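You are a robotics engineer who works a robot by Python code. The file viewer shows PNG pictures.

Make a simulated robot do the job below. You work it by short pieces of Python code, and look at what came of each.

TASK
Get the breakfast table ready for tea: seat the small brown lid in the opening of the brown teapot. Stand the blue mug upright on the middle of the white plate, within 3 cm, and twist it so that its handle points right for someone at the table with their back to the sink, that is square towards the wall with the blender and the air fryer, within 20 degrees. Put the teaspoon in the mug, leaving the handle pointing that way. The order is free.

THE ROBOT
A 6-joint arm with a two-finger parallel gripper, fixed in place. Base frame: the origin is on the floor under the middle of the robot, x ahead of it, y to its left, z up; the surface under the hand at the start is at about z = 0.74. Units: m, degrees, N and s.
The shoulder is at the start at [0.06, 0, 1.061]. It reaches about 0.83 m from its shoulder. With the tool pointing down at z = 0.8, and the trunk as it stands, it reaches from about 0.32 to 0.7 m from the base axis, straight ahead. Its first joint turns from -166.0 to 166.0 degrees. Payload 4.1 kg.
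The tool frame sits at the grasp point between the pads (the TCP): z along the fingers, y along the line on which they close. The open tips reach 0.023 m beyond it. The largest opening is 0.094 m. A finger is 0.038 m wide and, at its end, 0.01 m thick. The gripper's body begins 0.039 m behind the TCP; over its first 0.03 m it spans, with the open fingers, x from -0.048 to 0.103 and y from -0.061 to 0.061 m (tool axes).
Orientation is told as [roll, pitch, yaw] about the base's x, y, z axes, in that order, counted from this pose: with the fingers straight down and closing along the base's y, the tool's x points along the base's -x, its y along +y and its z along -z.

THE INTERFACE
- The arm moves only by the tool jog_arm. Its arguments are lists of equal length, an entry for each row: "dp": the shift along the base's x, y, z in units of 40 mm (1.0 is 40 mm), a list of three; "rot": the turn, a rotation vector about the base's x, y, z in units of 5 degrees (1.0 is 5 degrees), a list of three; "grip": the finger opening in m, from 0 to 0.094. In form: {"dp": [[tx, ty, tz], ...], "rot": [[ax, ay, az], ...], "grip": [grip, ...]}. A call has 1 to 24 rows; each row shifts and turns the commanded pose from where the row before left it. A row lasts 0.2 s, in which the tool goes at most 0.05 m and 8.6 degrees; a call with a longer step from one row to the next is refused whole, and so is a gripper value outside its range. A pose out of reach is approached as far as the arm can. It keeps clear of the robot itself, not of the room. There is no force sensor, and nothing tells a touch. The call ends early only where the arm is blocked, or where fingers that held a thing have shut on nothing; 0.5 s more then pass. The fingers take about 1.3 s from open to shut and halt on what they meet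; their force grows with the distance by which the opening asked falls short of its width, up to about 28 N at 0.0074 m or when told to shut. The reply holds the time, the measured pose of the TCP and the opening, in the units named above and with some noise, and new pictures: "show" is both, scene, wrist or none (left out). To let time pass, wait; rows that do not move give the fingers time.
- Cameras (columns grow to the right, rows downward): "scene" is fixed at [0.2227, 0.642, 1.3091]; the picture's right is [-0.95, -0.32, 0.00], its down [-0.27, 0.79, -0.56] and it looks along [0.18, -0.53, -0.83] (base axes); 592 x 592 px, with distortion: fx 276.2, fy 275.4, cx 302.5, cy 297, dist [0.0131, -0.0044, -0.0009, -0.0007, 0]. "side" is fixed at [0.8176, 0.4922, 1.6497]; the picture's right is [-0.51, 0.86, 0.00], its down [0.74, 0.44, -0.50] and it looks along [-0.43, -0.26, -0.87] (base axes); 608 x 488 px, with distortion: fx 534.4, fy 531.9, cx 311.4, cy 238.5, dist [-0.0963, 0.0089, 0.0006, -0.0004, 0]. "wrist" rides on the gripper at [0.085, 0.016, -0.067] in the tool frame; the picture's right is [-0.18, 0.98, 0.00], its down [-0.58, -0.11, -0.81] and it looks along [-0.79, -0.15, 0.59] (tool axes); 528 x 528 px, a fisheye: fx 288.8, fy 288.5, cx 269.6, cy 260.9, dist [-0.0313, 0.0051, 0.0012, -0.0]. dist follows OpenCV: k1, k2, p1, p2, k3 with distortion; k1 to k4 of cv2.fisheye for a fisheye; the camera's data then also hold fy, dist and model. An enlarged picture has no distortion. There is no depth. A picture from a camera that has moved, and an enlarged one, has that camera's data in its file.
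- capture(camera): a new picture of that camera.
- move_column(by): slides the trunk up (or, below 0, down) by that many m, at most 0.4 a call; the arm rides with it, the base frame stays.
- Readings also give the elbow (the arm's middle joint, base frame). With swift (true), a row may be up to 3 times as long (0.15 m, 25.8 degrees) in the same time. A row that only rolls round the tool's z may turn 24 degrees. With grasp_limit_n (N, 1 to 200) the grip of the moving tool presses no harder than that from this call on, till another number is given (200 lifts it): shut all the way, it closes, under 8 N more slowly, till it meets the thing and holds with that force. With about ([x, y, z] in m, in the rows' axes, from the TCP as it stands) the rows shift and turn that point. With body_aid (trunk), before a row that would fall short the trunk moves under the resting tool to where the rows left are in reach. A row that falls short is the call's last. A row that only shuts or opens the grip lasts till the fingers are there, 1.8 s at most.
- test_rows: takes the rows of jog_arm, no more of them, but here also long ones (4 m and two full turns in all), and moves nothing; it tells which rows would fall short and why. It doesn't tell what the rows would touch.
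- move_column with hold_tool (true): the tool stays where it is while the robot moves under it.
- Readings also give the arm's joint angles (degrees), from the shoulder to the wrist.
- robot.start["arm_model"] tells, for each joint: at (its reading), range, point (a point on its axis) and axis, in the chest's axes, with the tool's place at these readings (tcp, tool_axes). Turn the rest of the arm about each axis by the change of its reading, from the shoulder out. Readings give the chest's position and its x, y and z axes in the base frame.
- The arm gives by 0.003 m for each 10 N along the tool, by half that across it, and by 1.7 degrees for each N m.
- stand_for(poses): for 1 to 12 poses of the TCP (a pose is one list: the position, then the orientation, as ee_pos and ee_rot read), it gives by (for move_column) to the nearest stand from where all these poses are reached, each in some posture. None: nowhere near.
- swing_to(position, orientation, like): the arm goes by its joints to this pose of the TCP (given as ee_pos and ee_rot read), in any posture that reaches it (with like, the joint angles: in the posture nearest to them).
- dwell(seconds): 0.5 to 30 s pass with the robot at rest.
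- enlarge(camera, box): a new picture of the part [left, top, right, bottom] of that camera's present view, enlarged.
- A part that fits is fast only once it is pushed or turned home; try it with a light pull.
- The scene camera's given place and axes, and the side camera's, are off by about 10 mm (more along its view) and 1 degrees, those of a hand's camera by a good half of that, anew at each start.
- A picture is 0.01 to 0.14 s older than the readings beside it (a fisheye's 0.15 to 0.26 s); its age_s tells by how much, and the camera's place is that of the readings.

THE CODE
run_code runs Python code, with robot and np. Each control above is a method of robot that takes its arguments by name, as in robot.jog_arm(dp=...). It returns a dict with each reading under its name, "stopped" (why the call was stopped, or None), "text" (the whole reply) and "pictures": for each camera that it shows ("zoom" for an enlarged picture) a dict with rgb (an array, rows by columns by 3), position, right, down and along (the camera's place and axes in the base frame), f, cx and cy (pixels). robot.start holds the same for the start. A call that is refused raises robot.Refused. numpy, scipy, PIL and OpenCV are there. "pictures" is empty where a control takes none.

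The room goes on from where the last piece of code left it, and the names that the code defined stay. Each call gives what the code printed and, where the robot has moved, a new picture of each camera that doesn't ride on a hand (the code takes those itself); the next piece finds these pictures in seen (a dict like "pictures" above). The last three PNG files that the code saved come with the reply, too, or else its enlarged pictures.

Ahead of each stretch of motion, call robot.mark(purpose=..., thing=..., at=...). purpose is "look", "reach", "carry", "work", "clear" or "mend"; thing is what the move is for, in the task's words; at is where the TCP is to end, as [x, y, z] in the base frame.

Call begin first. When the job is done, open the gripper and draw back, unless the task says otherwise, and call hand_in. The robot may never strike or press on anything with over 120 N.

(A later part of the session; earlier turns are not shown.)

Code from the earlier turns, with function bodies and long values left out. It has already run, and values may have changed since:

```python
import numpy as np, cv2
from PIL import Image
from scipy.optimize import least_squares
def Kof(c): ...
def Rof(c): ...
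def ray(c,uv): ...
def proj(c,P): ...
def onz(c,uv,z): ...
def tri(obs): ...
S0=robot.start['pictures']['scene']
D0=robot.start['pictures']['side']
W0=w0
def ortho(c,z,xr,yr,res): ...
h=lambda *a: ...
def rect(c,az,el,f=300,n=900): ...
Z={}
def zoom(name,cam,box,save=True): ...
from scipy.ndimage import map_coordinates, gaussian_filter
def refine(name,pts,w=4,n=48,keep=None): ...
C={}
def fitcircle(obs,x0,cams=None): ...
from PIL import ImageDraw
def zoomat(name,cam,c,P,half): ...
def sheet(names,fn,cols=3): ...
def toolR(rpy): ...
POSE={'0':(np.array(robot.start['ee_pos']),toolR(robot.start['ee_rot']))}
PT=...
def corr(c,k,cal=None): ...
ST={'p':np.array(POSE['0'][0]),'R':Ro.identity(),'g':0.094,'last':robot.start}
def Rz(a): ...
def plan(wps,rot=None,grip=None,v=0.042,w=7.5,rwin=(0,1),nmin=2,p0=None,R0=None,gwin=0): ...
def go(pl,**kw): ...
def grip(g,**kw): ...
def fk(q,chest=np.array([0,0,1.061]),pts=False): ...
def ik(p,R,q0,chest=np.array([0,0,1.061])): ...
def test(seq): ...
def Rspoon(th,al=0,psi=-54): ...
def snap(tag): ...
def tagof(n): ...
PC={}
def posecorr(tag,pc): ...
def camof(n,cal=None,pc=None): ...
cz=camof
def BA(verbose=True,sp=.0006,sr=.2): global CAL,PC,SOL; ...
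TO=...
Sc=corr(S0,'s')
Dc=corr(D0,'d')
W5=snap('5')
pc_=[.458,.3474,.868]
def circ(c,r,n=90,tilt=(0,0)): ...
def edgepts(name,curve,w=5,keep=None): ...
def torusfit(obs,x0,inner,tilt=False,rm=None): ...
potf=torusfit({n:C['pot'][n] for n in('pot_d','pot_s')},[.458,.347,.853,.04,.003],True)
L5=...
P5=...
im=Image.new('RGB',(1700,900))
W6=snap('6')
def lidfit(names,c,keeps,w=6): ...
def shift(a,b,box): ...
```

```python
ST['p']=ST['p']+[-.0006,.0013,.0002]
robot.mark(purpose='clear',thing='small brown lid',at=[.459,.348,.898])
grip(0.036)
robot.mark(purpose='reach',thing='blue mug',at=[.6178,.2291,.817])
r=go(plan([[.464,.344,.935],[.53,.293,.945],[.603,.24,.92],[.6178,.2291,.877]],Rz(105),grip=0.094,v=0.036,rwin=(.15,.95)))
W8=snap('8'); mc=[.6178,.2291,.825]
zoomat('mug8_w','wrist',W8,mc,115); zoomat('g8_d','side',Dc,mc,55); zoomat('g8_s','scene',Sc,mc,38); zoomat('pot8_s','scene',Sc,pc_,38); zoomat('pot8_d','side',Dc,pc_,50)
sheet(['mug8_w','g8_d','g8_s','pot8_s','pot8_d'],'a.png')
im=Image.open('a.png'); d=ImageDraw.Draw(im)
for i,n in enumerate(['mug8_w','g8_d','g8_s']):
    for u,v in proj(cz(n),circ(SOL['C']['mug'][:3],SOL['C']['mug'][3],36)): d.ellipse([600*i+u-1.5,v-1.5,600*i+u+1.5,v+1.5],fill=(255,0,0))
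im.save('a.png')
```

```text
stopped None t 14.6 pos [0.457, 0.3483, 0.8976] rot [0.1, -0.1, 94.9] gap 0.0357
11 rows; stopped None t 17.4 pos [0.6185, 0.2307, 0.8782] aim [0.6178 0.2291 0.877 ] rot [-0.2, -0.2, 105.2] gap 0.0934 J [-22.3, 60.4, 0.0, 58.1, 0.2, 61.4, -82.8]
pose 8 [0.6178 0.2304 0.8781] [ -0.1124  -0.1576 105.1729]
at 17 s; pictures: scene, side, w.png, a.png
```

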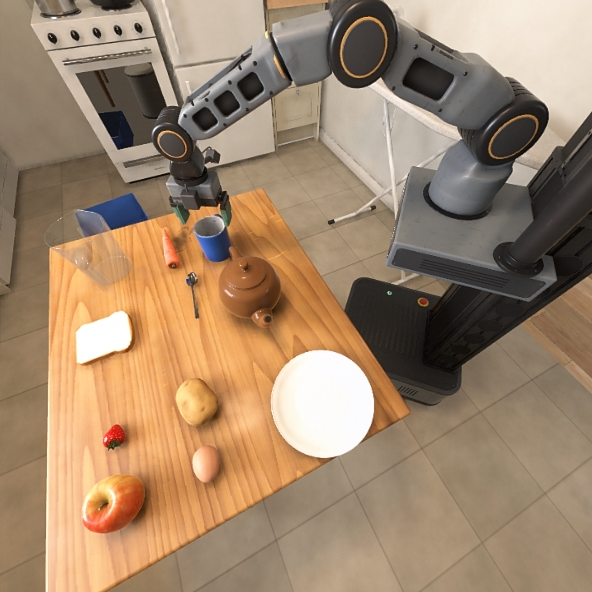

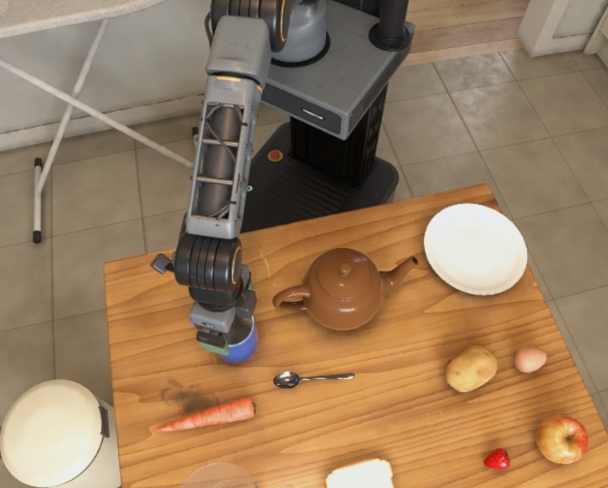

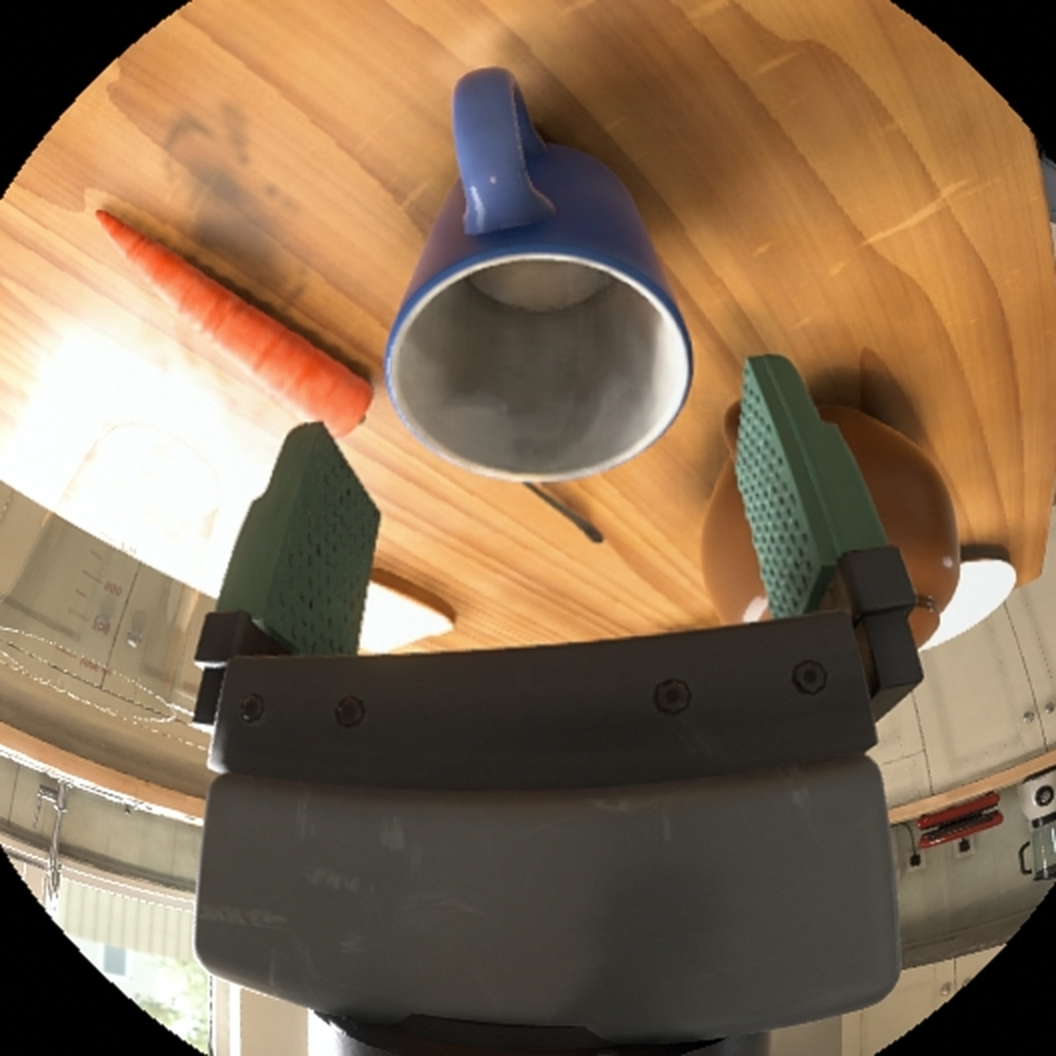

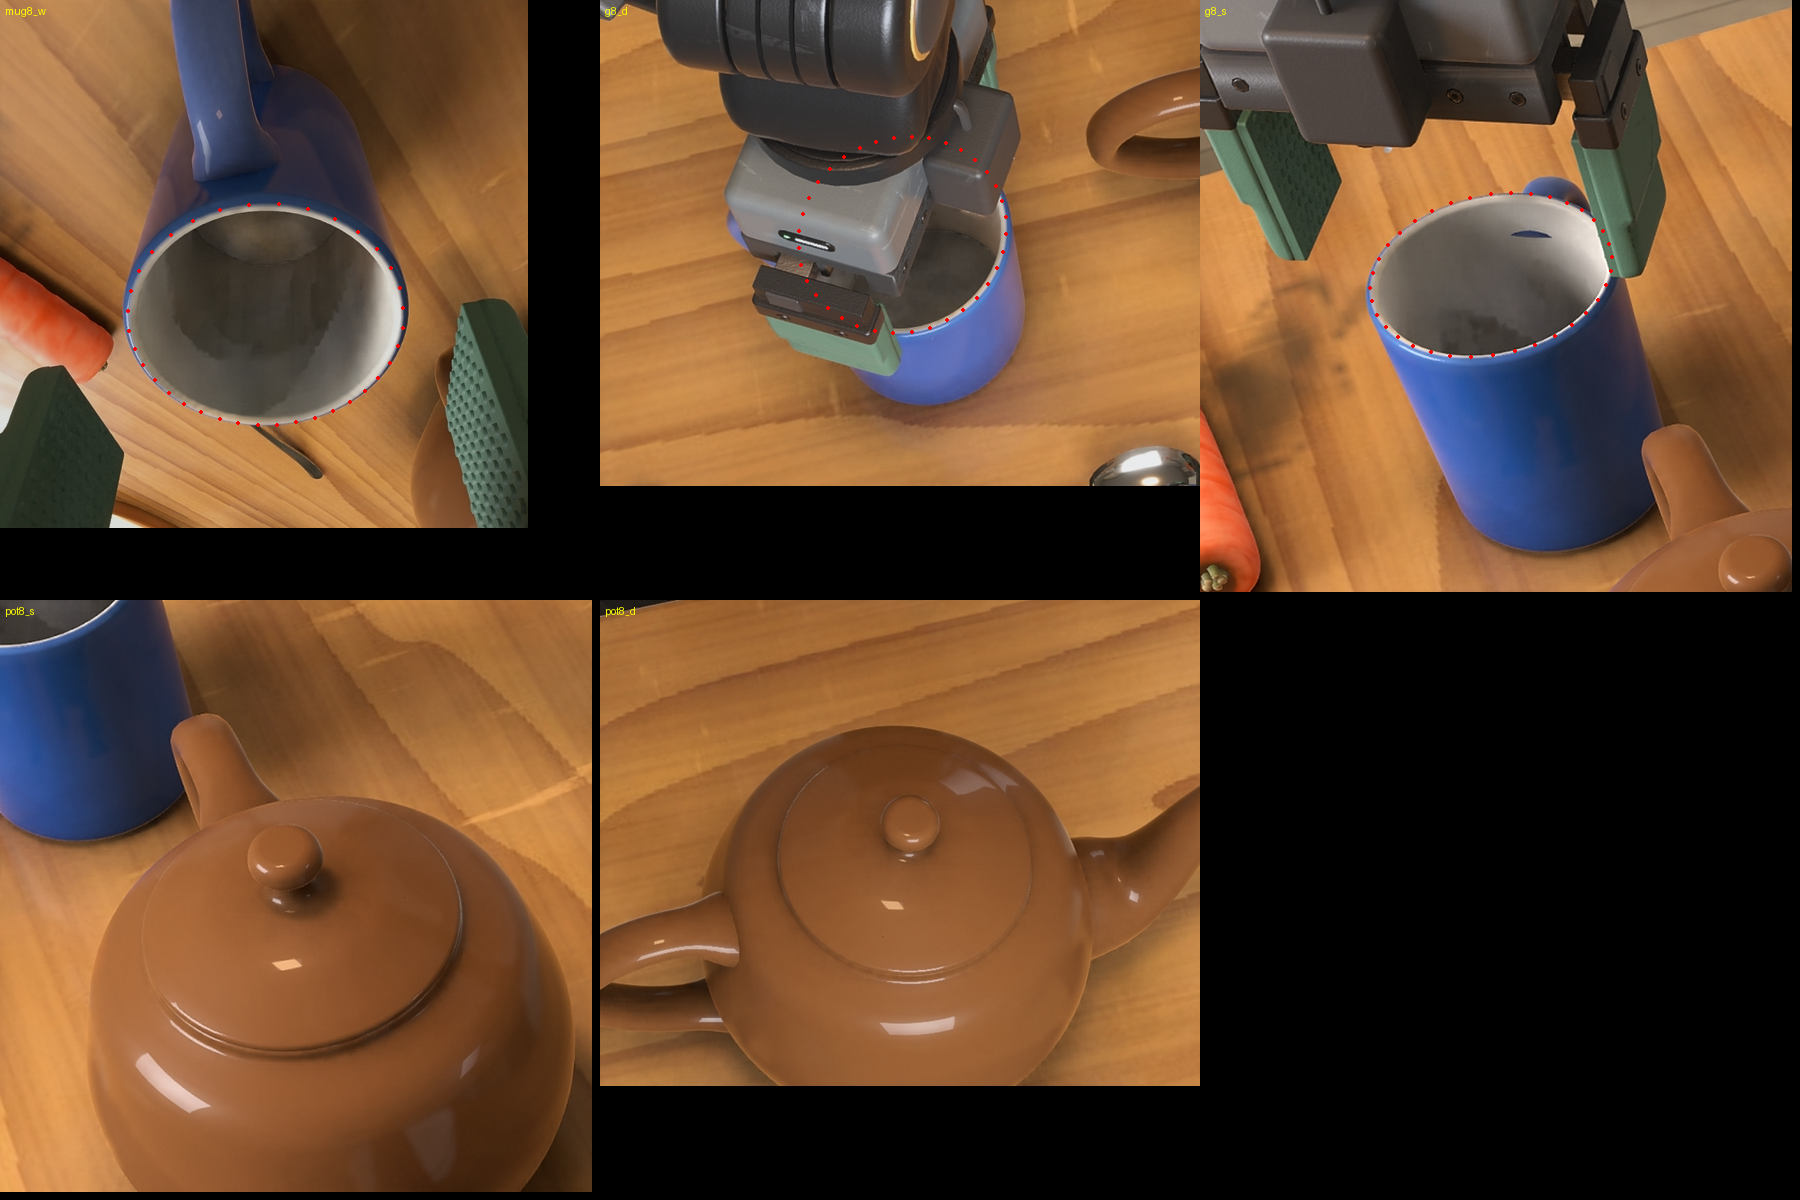

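```python
print('knob',tri([(cz('pot8_d'),(310,224)),(cz('pot8_s'),(285,257))]))
zoomat('sp8_w','wrist',W8,[.575,.42,.745],30)
robot.mark(purpose='reach',thing='blue mug',at=[.6178,.2285,.816])
r=go(plan([[.6178,.2285,.816]],v=0.022))
W9=snap('9'); zoomat('g9_s','scene',Sc,mc,38); zoomat('mug9_w','wrist',W9,mc,150)
sheet(['mug9_w','g9_s'],'w.png',2)
im=Image.open('w.png'); d=ImageDraw.Draw(im)
for i,n in enumerate(['mug9_w','g9_s']):
    for u,v in proj(cz(n),circ(SOL['C']['mug'][:3],SOL['C']['mug'][3],36)): d.ellipse([600*i+u-1.5,v-1.5,600*i+u+1.5,v+1.5],fill=(255,0,0))
im.save('w.png')
```

```text
knob (array([0.4584, 0.3476, 0.8844]), [0.0002, 0.0002])
5 rows; stopped None t 18.8 pos [0.6173, 0.2259, 0.8163] aim [0.6178 0.2285 0.816 ] rot [-0.2, -0.2, 105.2] gap 0.0934 J [-22.2, 66.9, 0.0, 56.8, 0.2, 56.1, -83.0]
pose 9 [0.6174 0.2295 0.8154] [ -0.0875  -0.2427 105.1414]
at 19 s; pictures: scene, side, w.png
```

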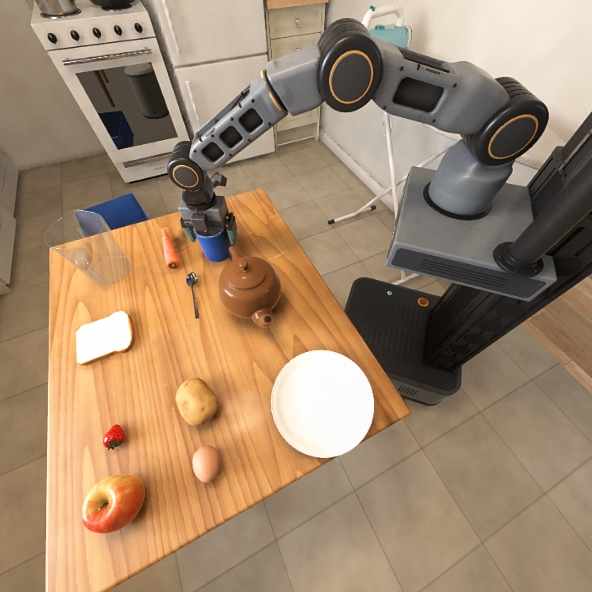

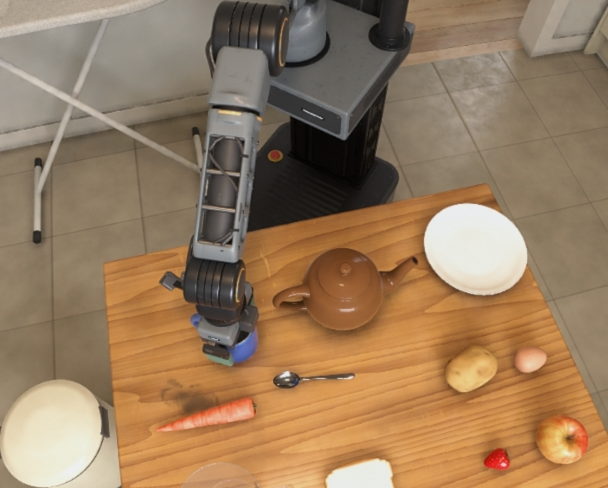

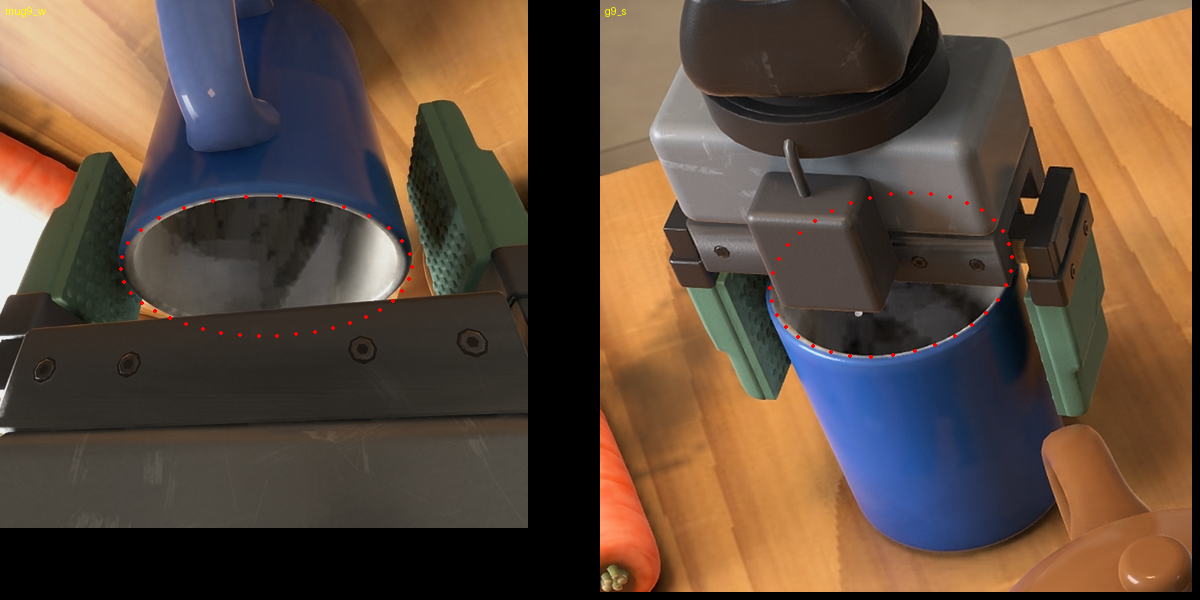

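```python
r=grip(0.0,grasp_limit_n=200)
W10=snap('10')
print('plate floor',fitcircle({'pl_s':np.array([(162,290),(290,163),(417,295),(290,422),(200,202),(380,203)]),'pl_d':np.array([(183,235),(280,148),(415,275),(320,362),(210,172),(370,183)])},[.233,.517,.745,.05],{n:cz(n) for n in('pl_s','pl_d')}))
plm=plan([[.614,.232,.925],[.55,.278,.998],[.425,.373,1.008],[.30,.467,.975],[.24,.511,.90],[.2326,.5168,.842]],lambda s:Rz(105-151*s),v=0.04,w=8,rwin=(.1,.93))
print(len(plm[0]['dp']),np.c_[plm[1],[R.as_euler('xyz',degrees=True)[2] for R in plm[2]]])
```

```text
stopped None t 20.1 pos [0.6177, 0.2263, 0.8164] rot [0.2, 0.0, 105.1] gap 0.0777
pose 10 [0.6181 0.2289 0.8151] [  0.1028  -0.1141 105.1834]
plate floor (array([0.2317, 0.5184, 0.7473, 0.0531]), np.float64(0.001084961070835616))
25 [[  0.6178   0.2285   0.816  105.    ]
 [  0.6178   0.2285   0.8286 105.    ]
 [  0.6174   0.2289   0.8556 105.    ]
 [  0.6164   0.2298   0.8863 105.    ]
 [  0.6148   0.2312   0.9139  98.2223]
 [  0.6105   0.2346   0.9392  90.3744]
 [  0.5948   0.2458   0.9652  82.5266]
 [  0.5726   0.2617   0.9868  74.6787]
 [  0.5502   0.2779   0.998   66.8309]
 [  0.5286   0.2939   1.0013  58.983 ]
 [  0.505    0.3118   1.0041  51.1351]
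 [  0.4803   0.3308   1.0061  43.2873]
 [  0.4552   0.35     1.0074  35.4394]
 [  0.4306   0.3688   1.008   27.5915]
 [  0.4065   0.387    1.0071  19.7437]
 [  0.3817   0.4057   1.0034  11.8958]
 [  0.357    0.4244   0.9974   4.048 ]
 [  0.3332   0.4423   0.9895  -3.7999]
 [  0.311    0.4588   0.9803 -11.6478]
 [  0.2907   0.4739   0.9693 -19.4956]
 [  0.2698   0.4891   0.9508 -27.3435]
 [  0.2516   0.5024   0.9269 -35.1914]
 [  0.2403   0.5108   0.9012 -43.0392]
 [  0.235    0.5149   0.8736 -46.    ]
 [  0.2328   0.5166   0.8509 -46.    ]
 [  0.2326   0.5168   0.842  -46.    ]]
at 20 s; pictures: scene, side, w.png
```

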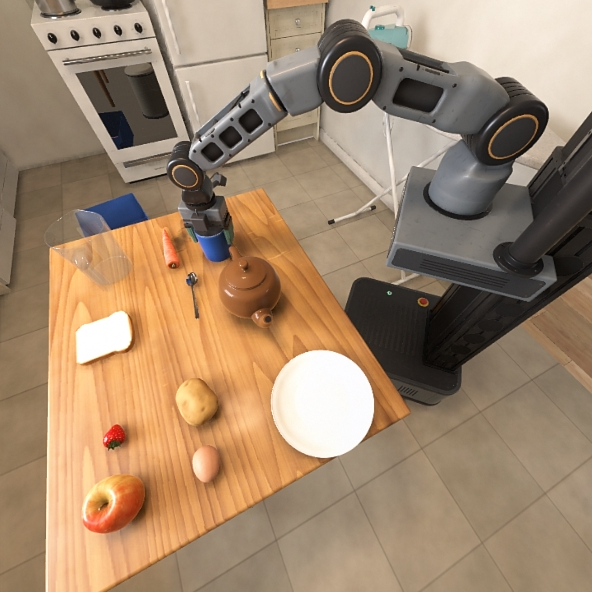

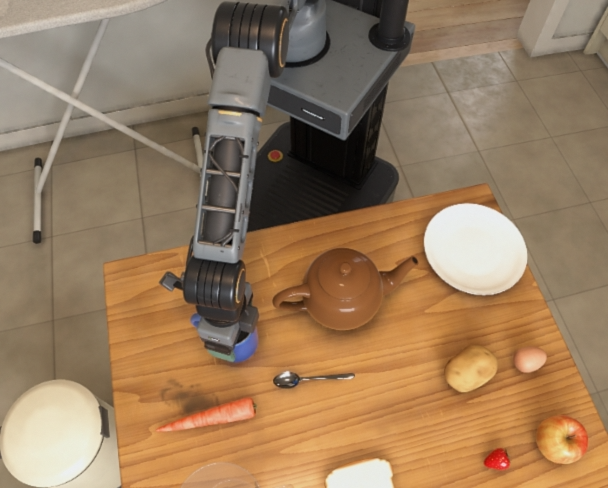

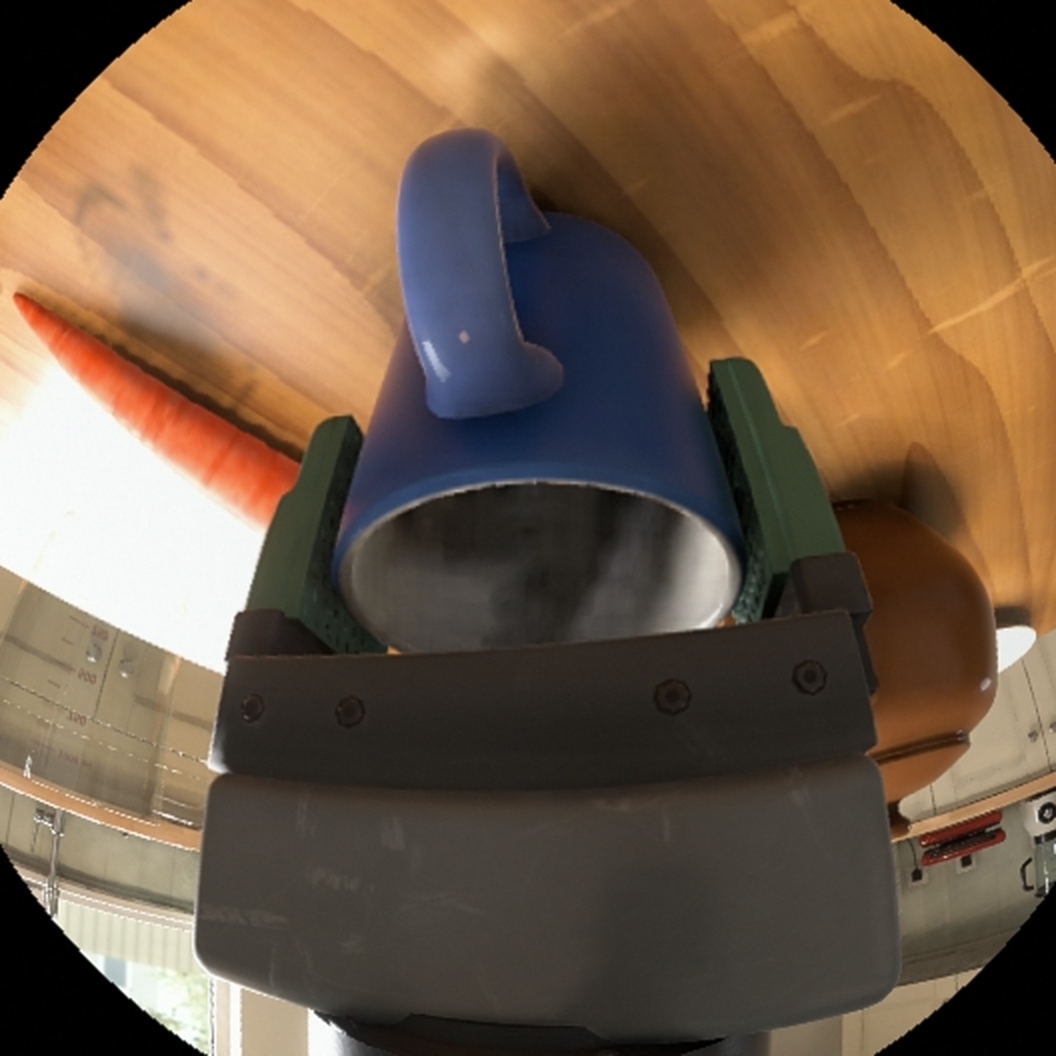

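```python
plm=plan([[.614,.232,.925],[.55,.278,.998],[.425,.373,1.008],[.30,.467,.975],[.24,.511,.90],[.2326,.5168,.842]],lambda s:Rz(105-151*s),v=0.04,w=8.4,rwin=(.1,.93))
t=robot.test_rows(**plm[0])['text']; print(len(plm[0]['dp']),t)
assert 'every row' in t and len(plm[0]['dp'])<=24
robot.mark(purpose='carry',thing='blue mug',at=[.2326,.5168,.822])
r=go(plm)
W11=snap('11'); pp=[.2326,.5168,.775]
zoomat('g11_d','side',Dc,pp,70); zoomat('g11_s','scene',Sc,pp,65)
sheet(['g11_d','g11_s'],'a.png',2)
print('mug in hand shift',shift('full10_w','full11_w',(205,160,290,250)))
im=Image.open('a.png'); d=ImageDraw.Draw(im)
for i,n in enumerate(['g11_d','g11_s']):
    for u,v in proj(cz(n),circ(SOL['C']['plate'][:3],SOL['C']['plate'][3],36)): d.ellipse([600*i+u-1.5,v-1.5,600*i+u+1.5,v+1.5],fill=(255,0,0))
im.save('a.png')
```

```text
24 every row is in reach
24 rows; stopped None t 25.5 pos [0.2331, 0.5175, 0.8421] aim [0.2326 0.5168 0.842 ] rot [-0.1, -0.1, -45.8] gap 0.0777 J [-71.5, 53.2, 0.0, 79.2, -0.1, 47.7, 117.4]
pose 11 [0.2321 0.5151 0.8408] [ -0.1157  -0.2093 -45.8636]
mug in hand shift (-40, 17, 0.68)
at 26 s; pictures: scene, side, w.png, a.png
```

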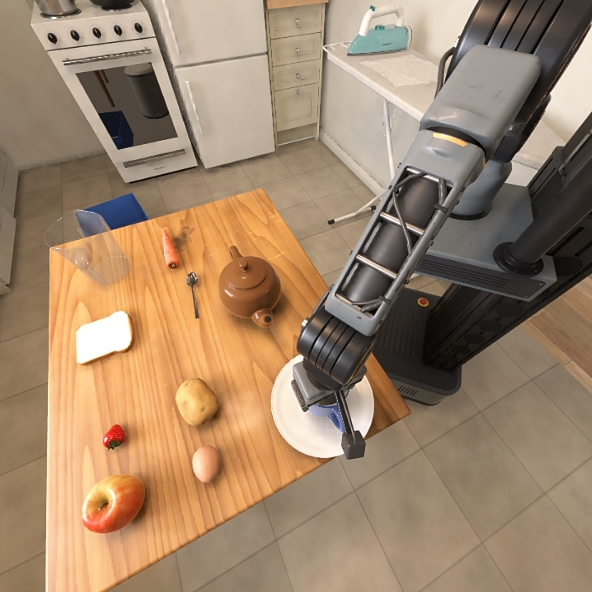

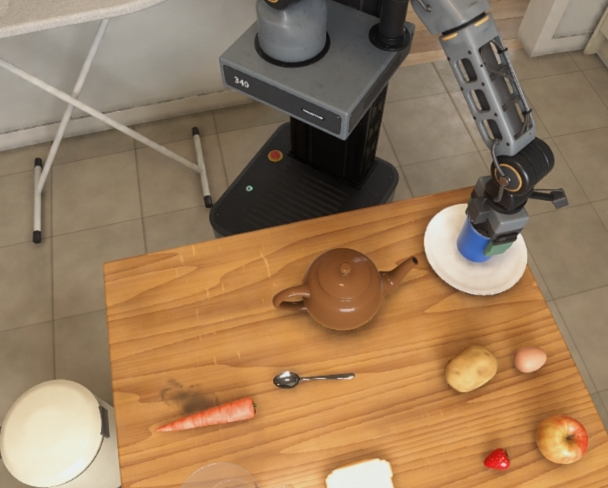

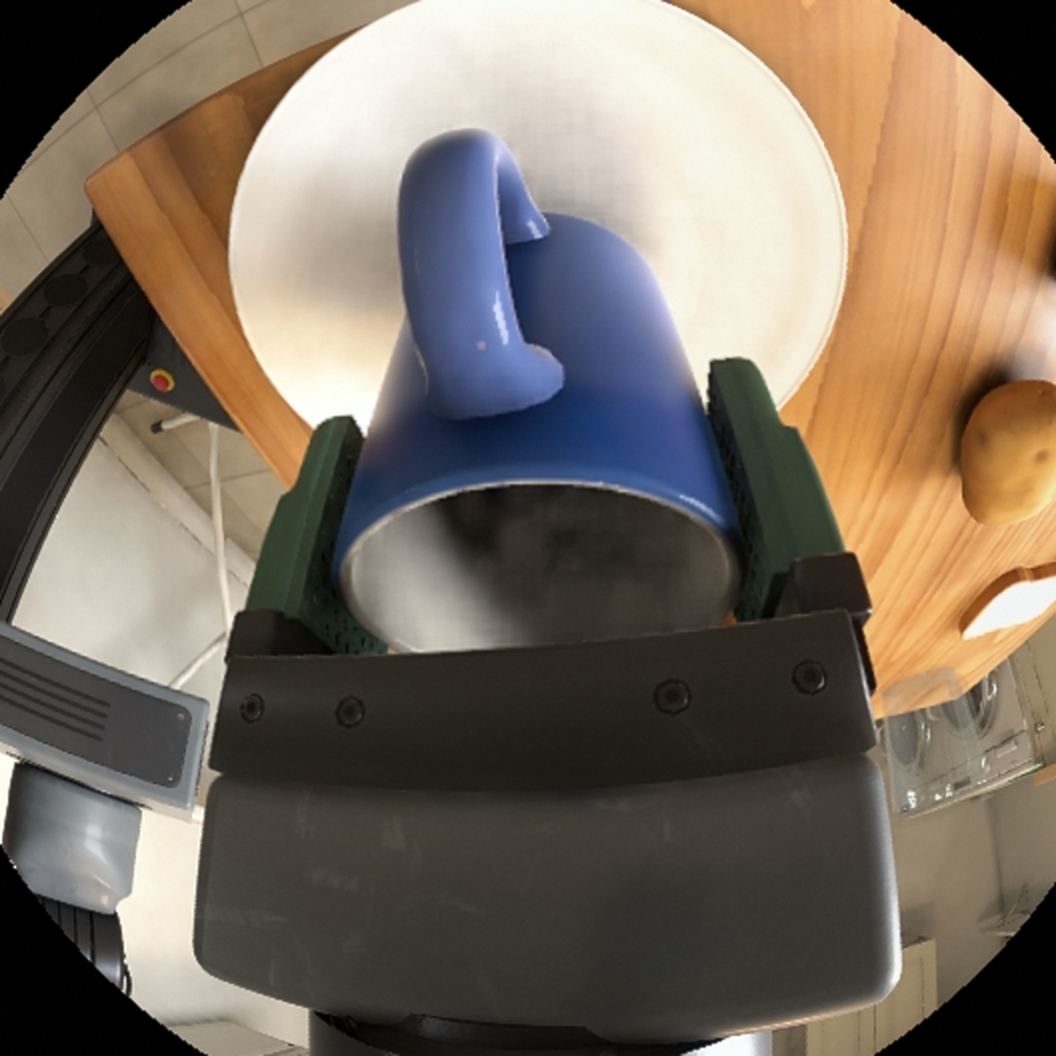

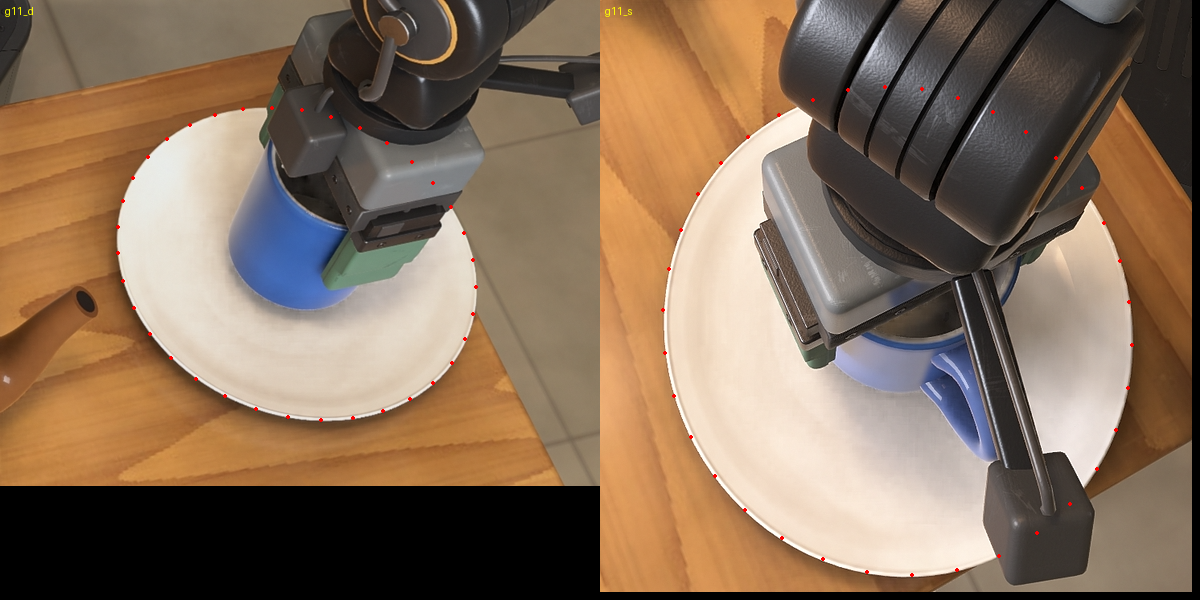

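```python
r=go(plan([[.2324,.5172,.821]],v=0.008))
W12=snap('12')
zoomat('g12_d','side',Dc,pp,45); zoomat('g12_s','scene',Sc,pp,65)
sheet(['g12_d','g12_s'],'a.png',2)
print(fk(r['joint angles'])[0], fk([-71.5, 53.2, 0.0, 79.2, -0.1, 47.7, 117.4])[0])
```

```text
4 rows; stopped None t 26.5 pos [0.2339, 0.5179, 0.8219] aim [0.2324 0.5172 0.821 ] rot [0.0, -0.1, -45.9] gap 0.0777 J [-71.6, 55.6, 0.0, 78.5, -0.1, 46.0, 117.5]
pose 12 [0.2332 0.5164 0.8219] [ -0.0638  -0.1793 -45.8502]
[0.2323 0.5168 0.8222] [0.2331 0.5162 0.8417]
at 27 s; pictures: scene, side, w.png, a.png
```

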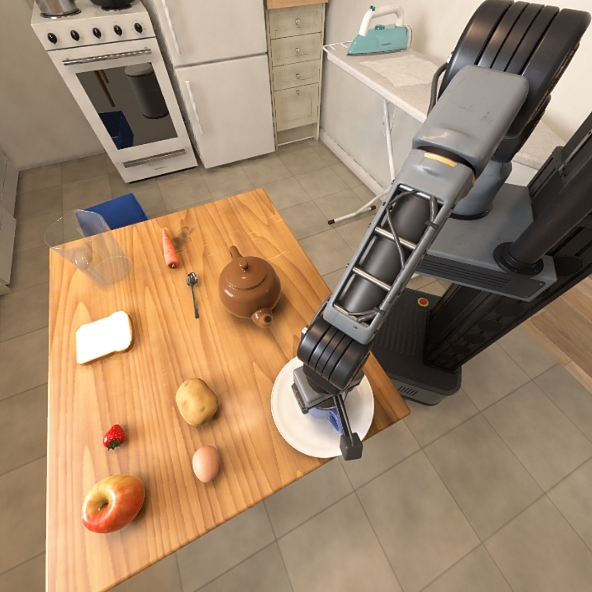

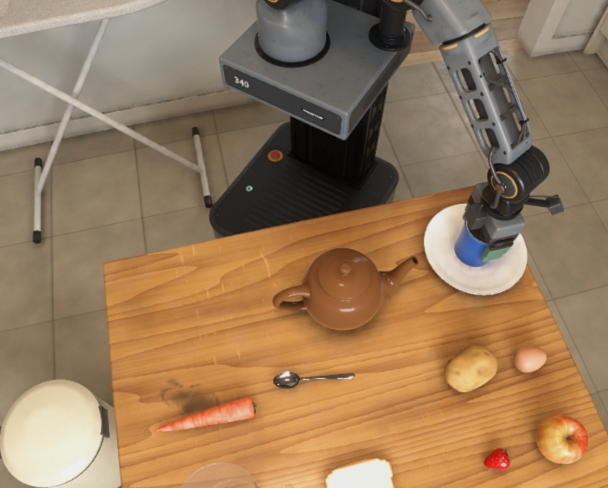

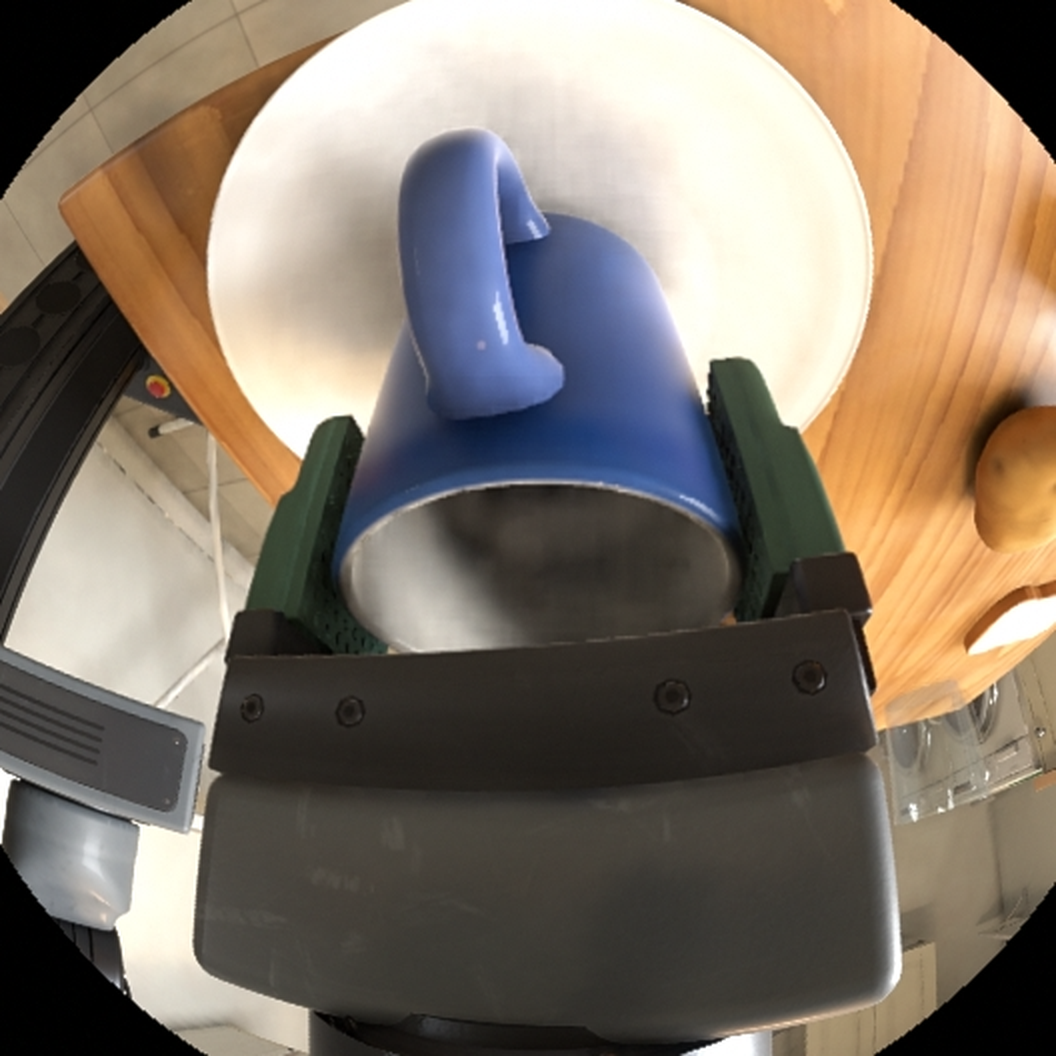

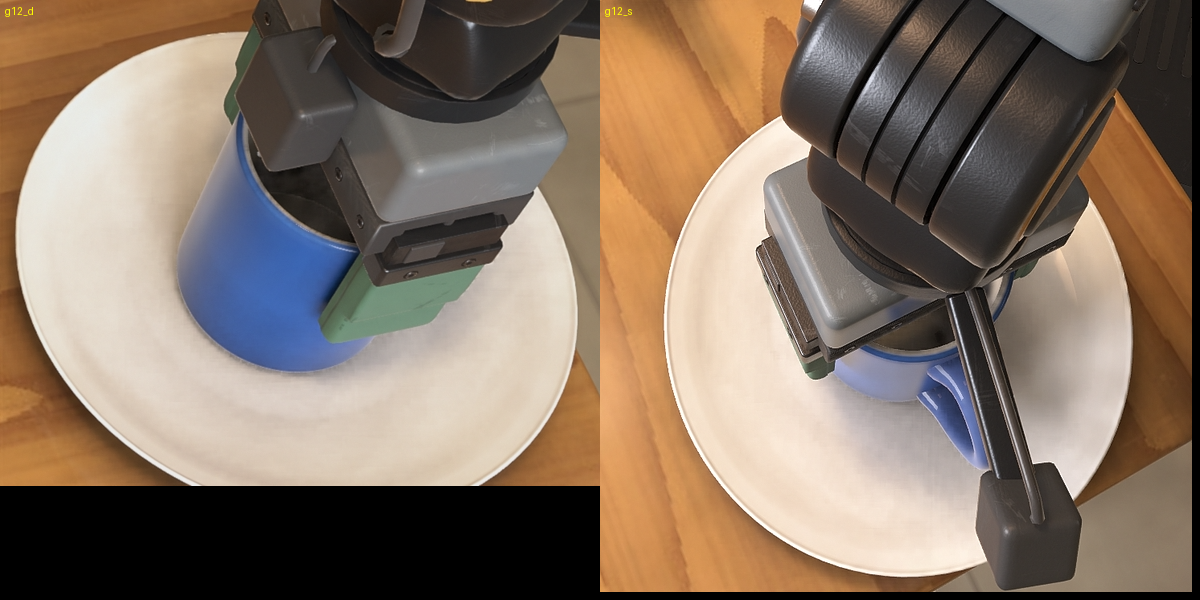

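```python
zoom('spb_d','side',[265,340,365,420],False); zoom('spb_s','scene',[163,265,223,325],False)
print('spoon moved?',shift('sp_d','spb_d',(400,180,560,250)),shift('sp_s','spb_s',(290,400,380,545)))
PT['car']['sp5_w']=(43,245)
PT['sptip']['sp5_w']=(176,228)
C['mug']['mug8_w']=edgepts('mug8_w',proj(cz('mug8_w'),circ(SOL['C']['mug'][:3],SOL['C']['mug'][3],40)),2.5)
C['plate']['full12_w']=edgepts('full12_w',proj(cz('full12_w'),circ(SOL['C']['plate'][:3],SOL['C']['plate'][3],60)),4,lambda p:5<p[1]<205)
TO+=[('8','g8_s',(40,85),lambda t:[-t[3],-t[4],t[6]],.6),('8','g8_s',(255,96),lambda t:[-t[3],t[5],t[6]],.6),('8','g8_s',(317,99),lambda t:[-t[3],t[4],t[6]],.6),
('5','g5_s',(17,45),lambda t:[-t[3],-t[4],t[6]],.6),('5','g5_s',(265,92),lambda t:[-t[3],t[5],t[6]],.6),('5','g5_s',(339,105),lambda t:[-t[3],t[4],t[6]],.6),
('9','g9_s',(122,252),lambda t:[-t[3],-t[4],t[6]],.6),('9','g9_s',(319,262),lambda t:[-t[3],t[5],t[6]],.6),('9','g9_s',(377,264.5),lambda t:[-t[3],t[4],t[6]],.6),
('12','g12_d',(338,173),lambda t:[-t[3],t[5],t[6]],.6),('12','g12_d',(360,221),lambda t:[-t[3],t[4],t[6]],.6),
('2','g2_d',(165,301),lambda t:[-t[3],-t[4],t[6]],.6),('2','g2_d',(430,180),lambda t:[-t[3],t[4],t[6]],.6),('2','g2_s',(285,250),lambda t:[-t[3],t[4],t[6]],.6)]
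POSE_all=dict(POSE); POSE={k:POSE_all[k] for k in('0','1','2','5','8','9','12')}
BA(sp=.0008,sr=.15); POSE=POSE_all
Sc=corr(S0,'s');Dc=corr(D0,'d')
sheet(['spb_d','spb_s','sp5_w','sp8_w'],'a.png',2)
```

```text
spoon moved? (0, 0, 1.0) (0, 0, 1.0)
knob lid_d 0.09; knob lid_s 0.06; knob lid1_w 0.09; spout pot_d 0.09; spout pot_s 0.17; spout pot_w 0.13; spend sp_d 0.36; spend sp_s 0.47; spend pot_w 0.58; sptip sp_d 0.39; sptip sp_s 0.43; sptip sp5_w 0.46; led led_s 0.24; led led_d 0.1; led led_w 0.33; car car_s 0.29; car car_d 0.78; car car_w 0.93; car sp5_w 0.95; app app_s 0.2; app app_d 0.3; app app_w 0.2; mark mug_d 0.08; mark mug_s 0.21; mark mug_w 0.15; c1 c1_s 0.99; c1 c1_d 0.27; c1 full1_w 0.82; c2 c2_s 0.16; c2 c2_d 0.19; pot pot_d 0.94; pot pot_s 0.64; pot pot_w 1.58; mug mug_d 0.25; mug mug_s 0.52; mug mug_w 0.5; mug mug8_w 0.35; plate pl_d 0.28; plate pl_s 0.29; plate pl_w 0.17; plate full12_w 0.55; lid lid_d 0.51; lid lid_s 0.61; lid lid1_w 0.22; tool fl_w 0.2; tool fl_w 0.63; tool fr_w 0.1; tool fr_w 1.14; tool g_d 0.47; tool g_d 0.3; tool fl_w 0.16; tool fl_w 0.07; tool fr_w 0.05; tool fr_w 0.02; tool g_d 0.18; tool g_d 0.05; tool g_d 0.23; tool g_d 0.29; tool g_s 0.06; tool g_s 0.1; tool g_s 0.8; tool g_s 0.84; tool g1_d 0.1; tool g1_d 0.12; tool g1_d 0.11; tool g1_d 0.04; tool g1_s 0.27; tool g1_s 0.15; tool g1_d 1.34; tool g1_d 1.0; tool g1_s 0.35; tool g8_s 0.14; tool g8_s 0.1; tool g8_s 0.28; tool g5_s 0.42; tool g5_s 0.2; tool g5_s 0.09; tool g9_s 0.21; tool g9_s 0.11; tool g9_s 0.3; tool g12_d 0.03; tool g12_d 0.28; tool g2_d 0.1; tool g2_d 0.36; tool g2_s 0.02; 
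cal [[  0.4336  -0.0623   0.5236  -9.5776   5.3853 -11.9371]
 [  0.6321  -0.3071   0.5318   0.0379  -3.0031   4.9855]
 [ -0.0636   0.2388  -0.1623  -0.0245  -2.3378 -10.2373]] 
tool [ 0.0182  0.0479  0.0226  0.0263  0.0394  0.0216 -0.0487  0.01    0.063  -0.0343] table 0.7381911381159676 0.0022165780402518378
pose 0 [ 0.0109 -0.0663  0.1279] [ 0.1618  0.1543 -0.2465]
pose 1 [-0.0362 -0.0364  0.0086] [ 0.5406  0.2024 -0.54  ]
pose 2 [-0.0014 -0.0241  0.0158] [-0.8167  0.1282  0.1238]
pose 5 [-0.1338 -0.2326 -0.0714] [ 0.5963 -0.3469  0.0876]
pose 8 [-0.0304  0.0491 -0.0153] [-0.0007  0.3317 -0.4303]
pose 9 [0.0211 0.008  0.0163] [-0.2548 -0.6547  0.3464]
pose 12 [-0.0317  0.0385  0.0125] [-0.2779  0.0841  0.6859]
knob [0.5959 0.0074 0.7749] [0.0007 0.0007 0.0012]
spout [0.3711 0.435  0.8533] [0.0006 0.0006 0.0012]
spend [0.5631 0.4361 0.7418] [0.0007 0.0006 0.0012]
sptip [0.6452 0.3241 0.7509] [0.0007 0.0006 0.0013]
led [ 0.0763 -0.168   0.2525] [0.0014 0.0026 0.0039]
car [0.695  0.3232 0.756 ] [0.0007 0.0006 0.0012]
app [0.4914 0.783  0.8077] [0.0009 0.001  0.0015]
mark [0.6272 0.1957 0.8205] [0.0006 0.0007 0.0012]
c1 [ 0.6228 -0.0815  0.7367] [0.0012 0.0015 0.002 ]
c2 [0.0601 0.4807 0.7366] [0.0019 0.0014 0.0025]
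pot [0.4583 0.3477 0.8528 0.0381] [0.0008 0.0008 0.0013 0.0004]
mug [0.6183 0.2295 0.8357 0.0382] [0.0005 0.0005 0.001  0.0002]
plate [0.2318 0.5171 0.7592 0.0996] [0.0006 0.0007 0.0012 0.0002]
lid [0.596  0.0074 0.7489 0.0433] [0.0007 0.0008 0.0012 0.0003]
at 27 s; pictures: a.png
```

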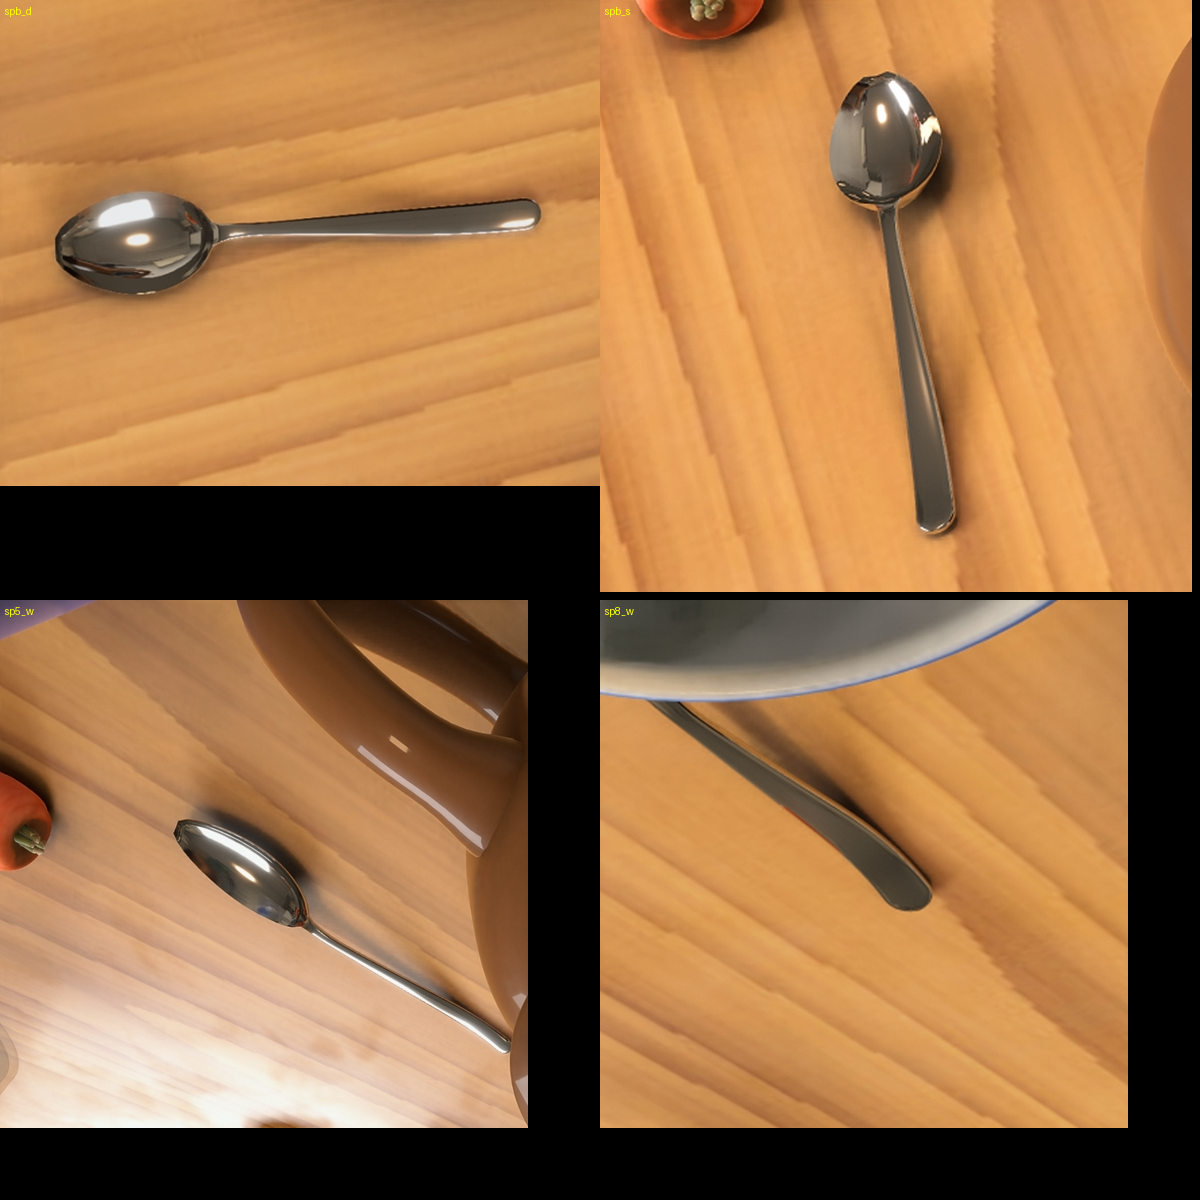

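```python
E=SOL['P']['spend'];T=SOL['P']['sptip']; u=(T-E);u[2]=0;Ls=np.linalg.norm(u);u/=Ls; nrm=np.array([-u[1],u[0],0]);print('len',Ls,'az',np.degrees(np.arctan2(u[1],u[0])))
def onplane(c,uv):
    d=ray(c,uv); return c['position']+d*(((E-c['position'])@nrm)/(d@nrm))[:,None]
for n,pts in(('sp5_w',[(508,448),(490,433),(470,418),(450,407),(420,391),(380,369),(340,346),(312,327),(176,228)]),('sp8_w',[(320,304),(290,272),(260,237),(230,212),(170,176),(110,137)])):
    q=onplane(cz(n),pts); print(n,np.c_[(q-E)@u,q[:,2]].T)
def hp(im):
    g=cv2.cvtColor(im,cv2.COLOR_RGB2GRAY).astype(float); return gaussian_filter(g,1)-gaussian_filter(g,6)
for a,b,xr,yr in(('spb_d','spb_s',(.595,.635),(.41,.45)),('spb_d','sp5_w',(.62,.66),(.385,.425)),('spb_d','sp8_w',(.57,.61),(.44,.48))):
    sc=[]
    zs=np.arange(.733,.746,.00025)
    for z in zs:
        A=hp(ortho(cz(a),z,xr,yr,.0003));B=hp(ortho(cz(b),z,xr,yr,.0003)); sc.append(np.corrcoef(A.ravel(),B.ravel())[0,1])
    print(a,b,zs[np.nanargmax(sc)],np.nanmax(sc))
# teapot girth: for silhouette rays, radius bound at each height
pc0=np.array([.4584,.3478])
sil={'pot_s':[(89,300),(92,350),(110,410),(160,470),(240,512),(498,300),(490,355),(460,420),(110,205),(460,195)],'pot_d':[(417,250),(405,295),(365,342),(295,362),(225,338),(200,165),(395,170)],'pot_w':[(54,280),(70,205),(130,135),(225,98),(404,270),(390,355),(75,365)],'pot5_w':[(79,190),(88,265),(468,180),(450,275),(455,80),(130,5)]}
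for z in np.arange(.75,.87,.01):
    print(round(z,2),round(min(np.linalg.norm(onz(cz(n),p,z)[:,:2]-pc0,axis=1).min() for n,p in sil.items()),4),end=' | ')
print('\npot rel spoon', (np.r_[pc0,0]-E)@u,(np.r_[pc0,0]-E)@nrm)
# gripper body width
p0_,R0_=posecorr('0',PC); c=cz('g_d')
def ontoolx(c,uv,x,p0_,R0_):
    d=ray(c,uv)@R0_; o=(c['position']-p0_)@R0_; return o+d*((x-o[0])/d[:,0])[:,None]
Z['full_w']=W0
print(ontoolx(cz('full_w'),h(228,659,849,610,210,768,877,748,205,790,890,770,193,950,898,975),.026,p0_,R0_))
```

```text
len 0.1388862256802117 az -53.76707689625167
sp5_w [[0.0011 0.0118 0.0229 0.0329 0.0469 0.0642 0.0802 0.0912 0.1386]
 [0.7411 0.7398 0.7396 0.7419 0.7454 0.7493 0.7523 0.7528 0.7515]]
sp8_w [[-0.0003  0.0117  0.0232  0.0343  0.0552  0.0741]
 [ 0.7403  0.7402  0.7393  0.7408  0.7466  0.7513]]
spb_d spb_s 0.7397499999999992 0.9820474569781259
spb_d sp5_w 0.7399999999999992 0.5380998678840647
spb_d sp8_w 0.7392499999999993 0.1705900114016204
0.75 0.0527 | 0.76 0.0579 | 0.77 0.0614 | 0.78 0.0651 | 0.79 0.0684 | 0.8 0.0699 | 0.81 0.0683 | 0.82 0.0659 | 0.83 0.0635 | 0.84 0.0598 | 0.85 0.0547 | 0.86 0.0504 | 
pot rel spoon 0.009355206640303187 -0.13669348419863622
[[ 0.026  -0.0473 -0.0402]
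 [ 0.026   0.0471 -0.04  ]
 [ 0.026  -0.0464 -0.0591]
 [ 0.026   0.0467 -0.0593]
 [ 0.026  -0.0468 -0.0628]
 [ 0.026   0.0479 -0.0625]
 [ 0.026  -0.0459 -0.089 ]
 [ 0.026   0.0462 -0.0889]]
at 27 s; pictures: none, as the robot has not moved
```

```python
psi=np.degrees(np.arctan2(u[1],u[0])); Rg=Rspoon(7.5,0,psi); tz=Rg.apply([0,0,-1])
tipg=np.r_[(E+0.042*u)[:2],.7397+.003]; pg=tipg-.023*tz; print(pg)
q,e=ik(pg,Rg,np.array([-41,70,0,45,0,60,95.])); print(q,e); _,_,J=fk(q,pts=True); print(J)
kn=np.array([.4584,.3476,.893]); d=J[5]-J[4]; d/=np.linalg.norm(d); print('forearm axis to knob',np.linalg.norm(np.cross(kn-J[5],d)))
pls=plan([[.233,.517,.88],[.29,.505,.935],[.42,.475,.94],[.56,.418,.89],pg+[0,0,.075],pg+[0,0,.032]],Rg,grip=0.024,v=0.04,rwin=(.2,.7),gwin=.2)
pls[0]['grip']=[0.094 if g==0 else g for g in pls[0]['grip']]
print(np.c_[pls[1][1:],pls[0]['grip']]); t=robot.test_rows(**pls[0])['text']; print(t, test([(pg+[0,0,.1],Rg),(pg,Rg)]))
assert 'every row' in t
robot.mark(purpose='clear',thing='blue mug',at=[.233,.517,.88])
grip(0.094)
robot.mark(purpose='reach',thing='teaspoon',at=pg.tolist())
r=go(pls)
W13=snap('13')
zoomat('sp13_w','wrist',W13,tipg+.015*u,110); zoomat('g13_d','side',Dc,tipg+[0,0,.03],60); zoomat('g13_s','scene',Sc,tipg+[-.02,-.01,.04],45); zoomat('m13_s','scene',Sc,pp,65); zoomat('m13_d','side',Dc,pp,65)
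sheet(['sp13_w','g13_d','g13_s','m13_s','m13_d'],'a.png')
im=Image.open('a.png'); d=ImageDraw.Draw(im)
for i,n in enumerate(['sp13_w','g13_d','g13_s']):
    for a,b in proj(cz(n),[E,T,np.r_[tipg[:2],.7445]]): d.ellipse([600*i+a-2,b-2,600*i+a+2,b+2],fill=(255,0,0))
im.save('a.png')
```

```text
[0.5855 0.4005 0.7655]
[-37.3605  87.3743  -0.      25.6184  -0.1764  59.5122  91.2069] 8.560922633377952e-07
[[ 0.06   -0.0001  0.9002]
 [ 0.06   -0.0002  1.0611]
 [ 0.1343  0.0566  1.0654]
 [ 0.3091  0.19    1.0392]
 [ 0.3993  0.2589  1.0305]
 [ 0.5668  0.3868  0.941 ]
 [ 0.5742  0.3922  0.8716]]
forearm axis to knob 0.09377291638602527
[[0.2324 0.5172 0.8343 0.094 ]
 [0.2327 0.5171 0.8621 0.094 ]
 [0.2357 0.5164 0.8911 0.094 ]
 [0.2587 0.5116 0.9195 0.094 ]
 [0.2889 0.5052 0.9349 0.024 ]
 [0.3181 0.4991 0.9371 0.024 ]
 [0.3509 0.4921 0.9387 0.024 ]
 [0.3848 0.4844 0.9397 0.024 ]
 [0.4172 0.4758 0.94   0.024 ]
 [0.4487 0.4658 0.9376 0.024 ]
 [0.4812 0.4539 0.9302 0.024 ]
 [0.5124 0.4411 0.9188 0.024 ]
 [0.5399 0.4286 0.9046 0.024 ]
 [0.5614 0.4172 0.8887 0.024 ]
 [0.5799 0.4047 0.8625 0.024 ]
 [0.5855 0.4005 0.831  0.024 ]
 [0.5855 0.4005 0.807  0.024 ]
 [0.5855 0.4005 0.7975 0.024 ]]
every row is in reach every row is in reach
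stopped None t 27.5 pos [0.2337, 0.5163, 0.8211] rot [0.1, -0.1, -45.9] gap 0.0936
18 rows; stopped None t 31.6 pos [0.5866, 0.3993, 0.7977] aim [0.5855 0.4005 0.7975] rot [7.4, -0.1, -53.9] gap 0.0239 J [-37.3, 80.9, 0.0, 32.6, -0.3, 59.1, 91.2]
pose 13 [0.5841 0.399  0.7974] [  7.4225  -0.1923 -53.8509]
at 32 s; pictures: scene, side, w.png, a.png
```

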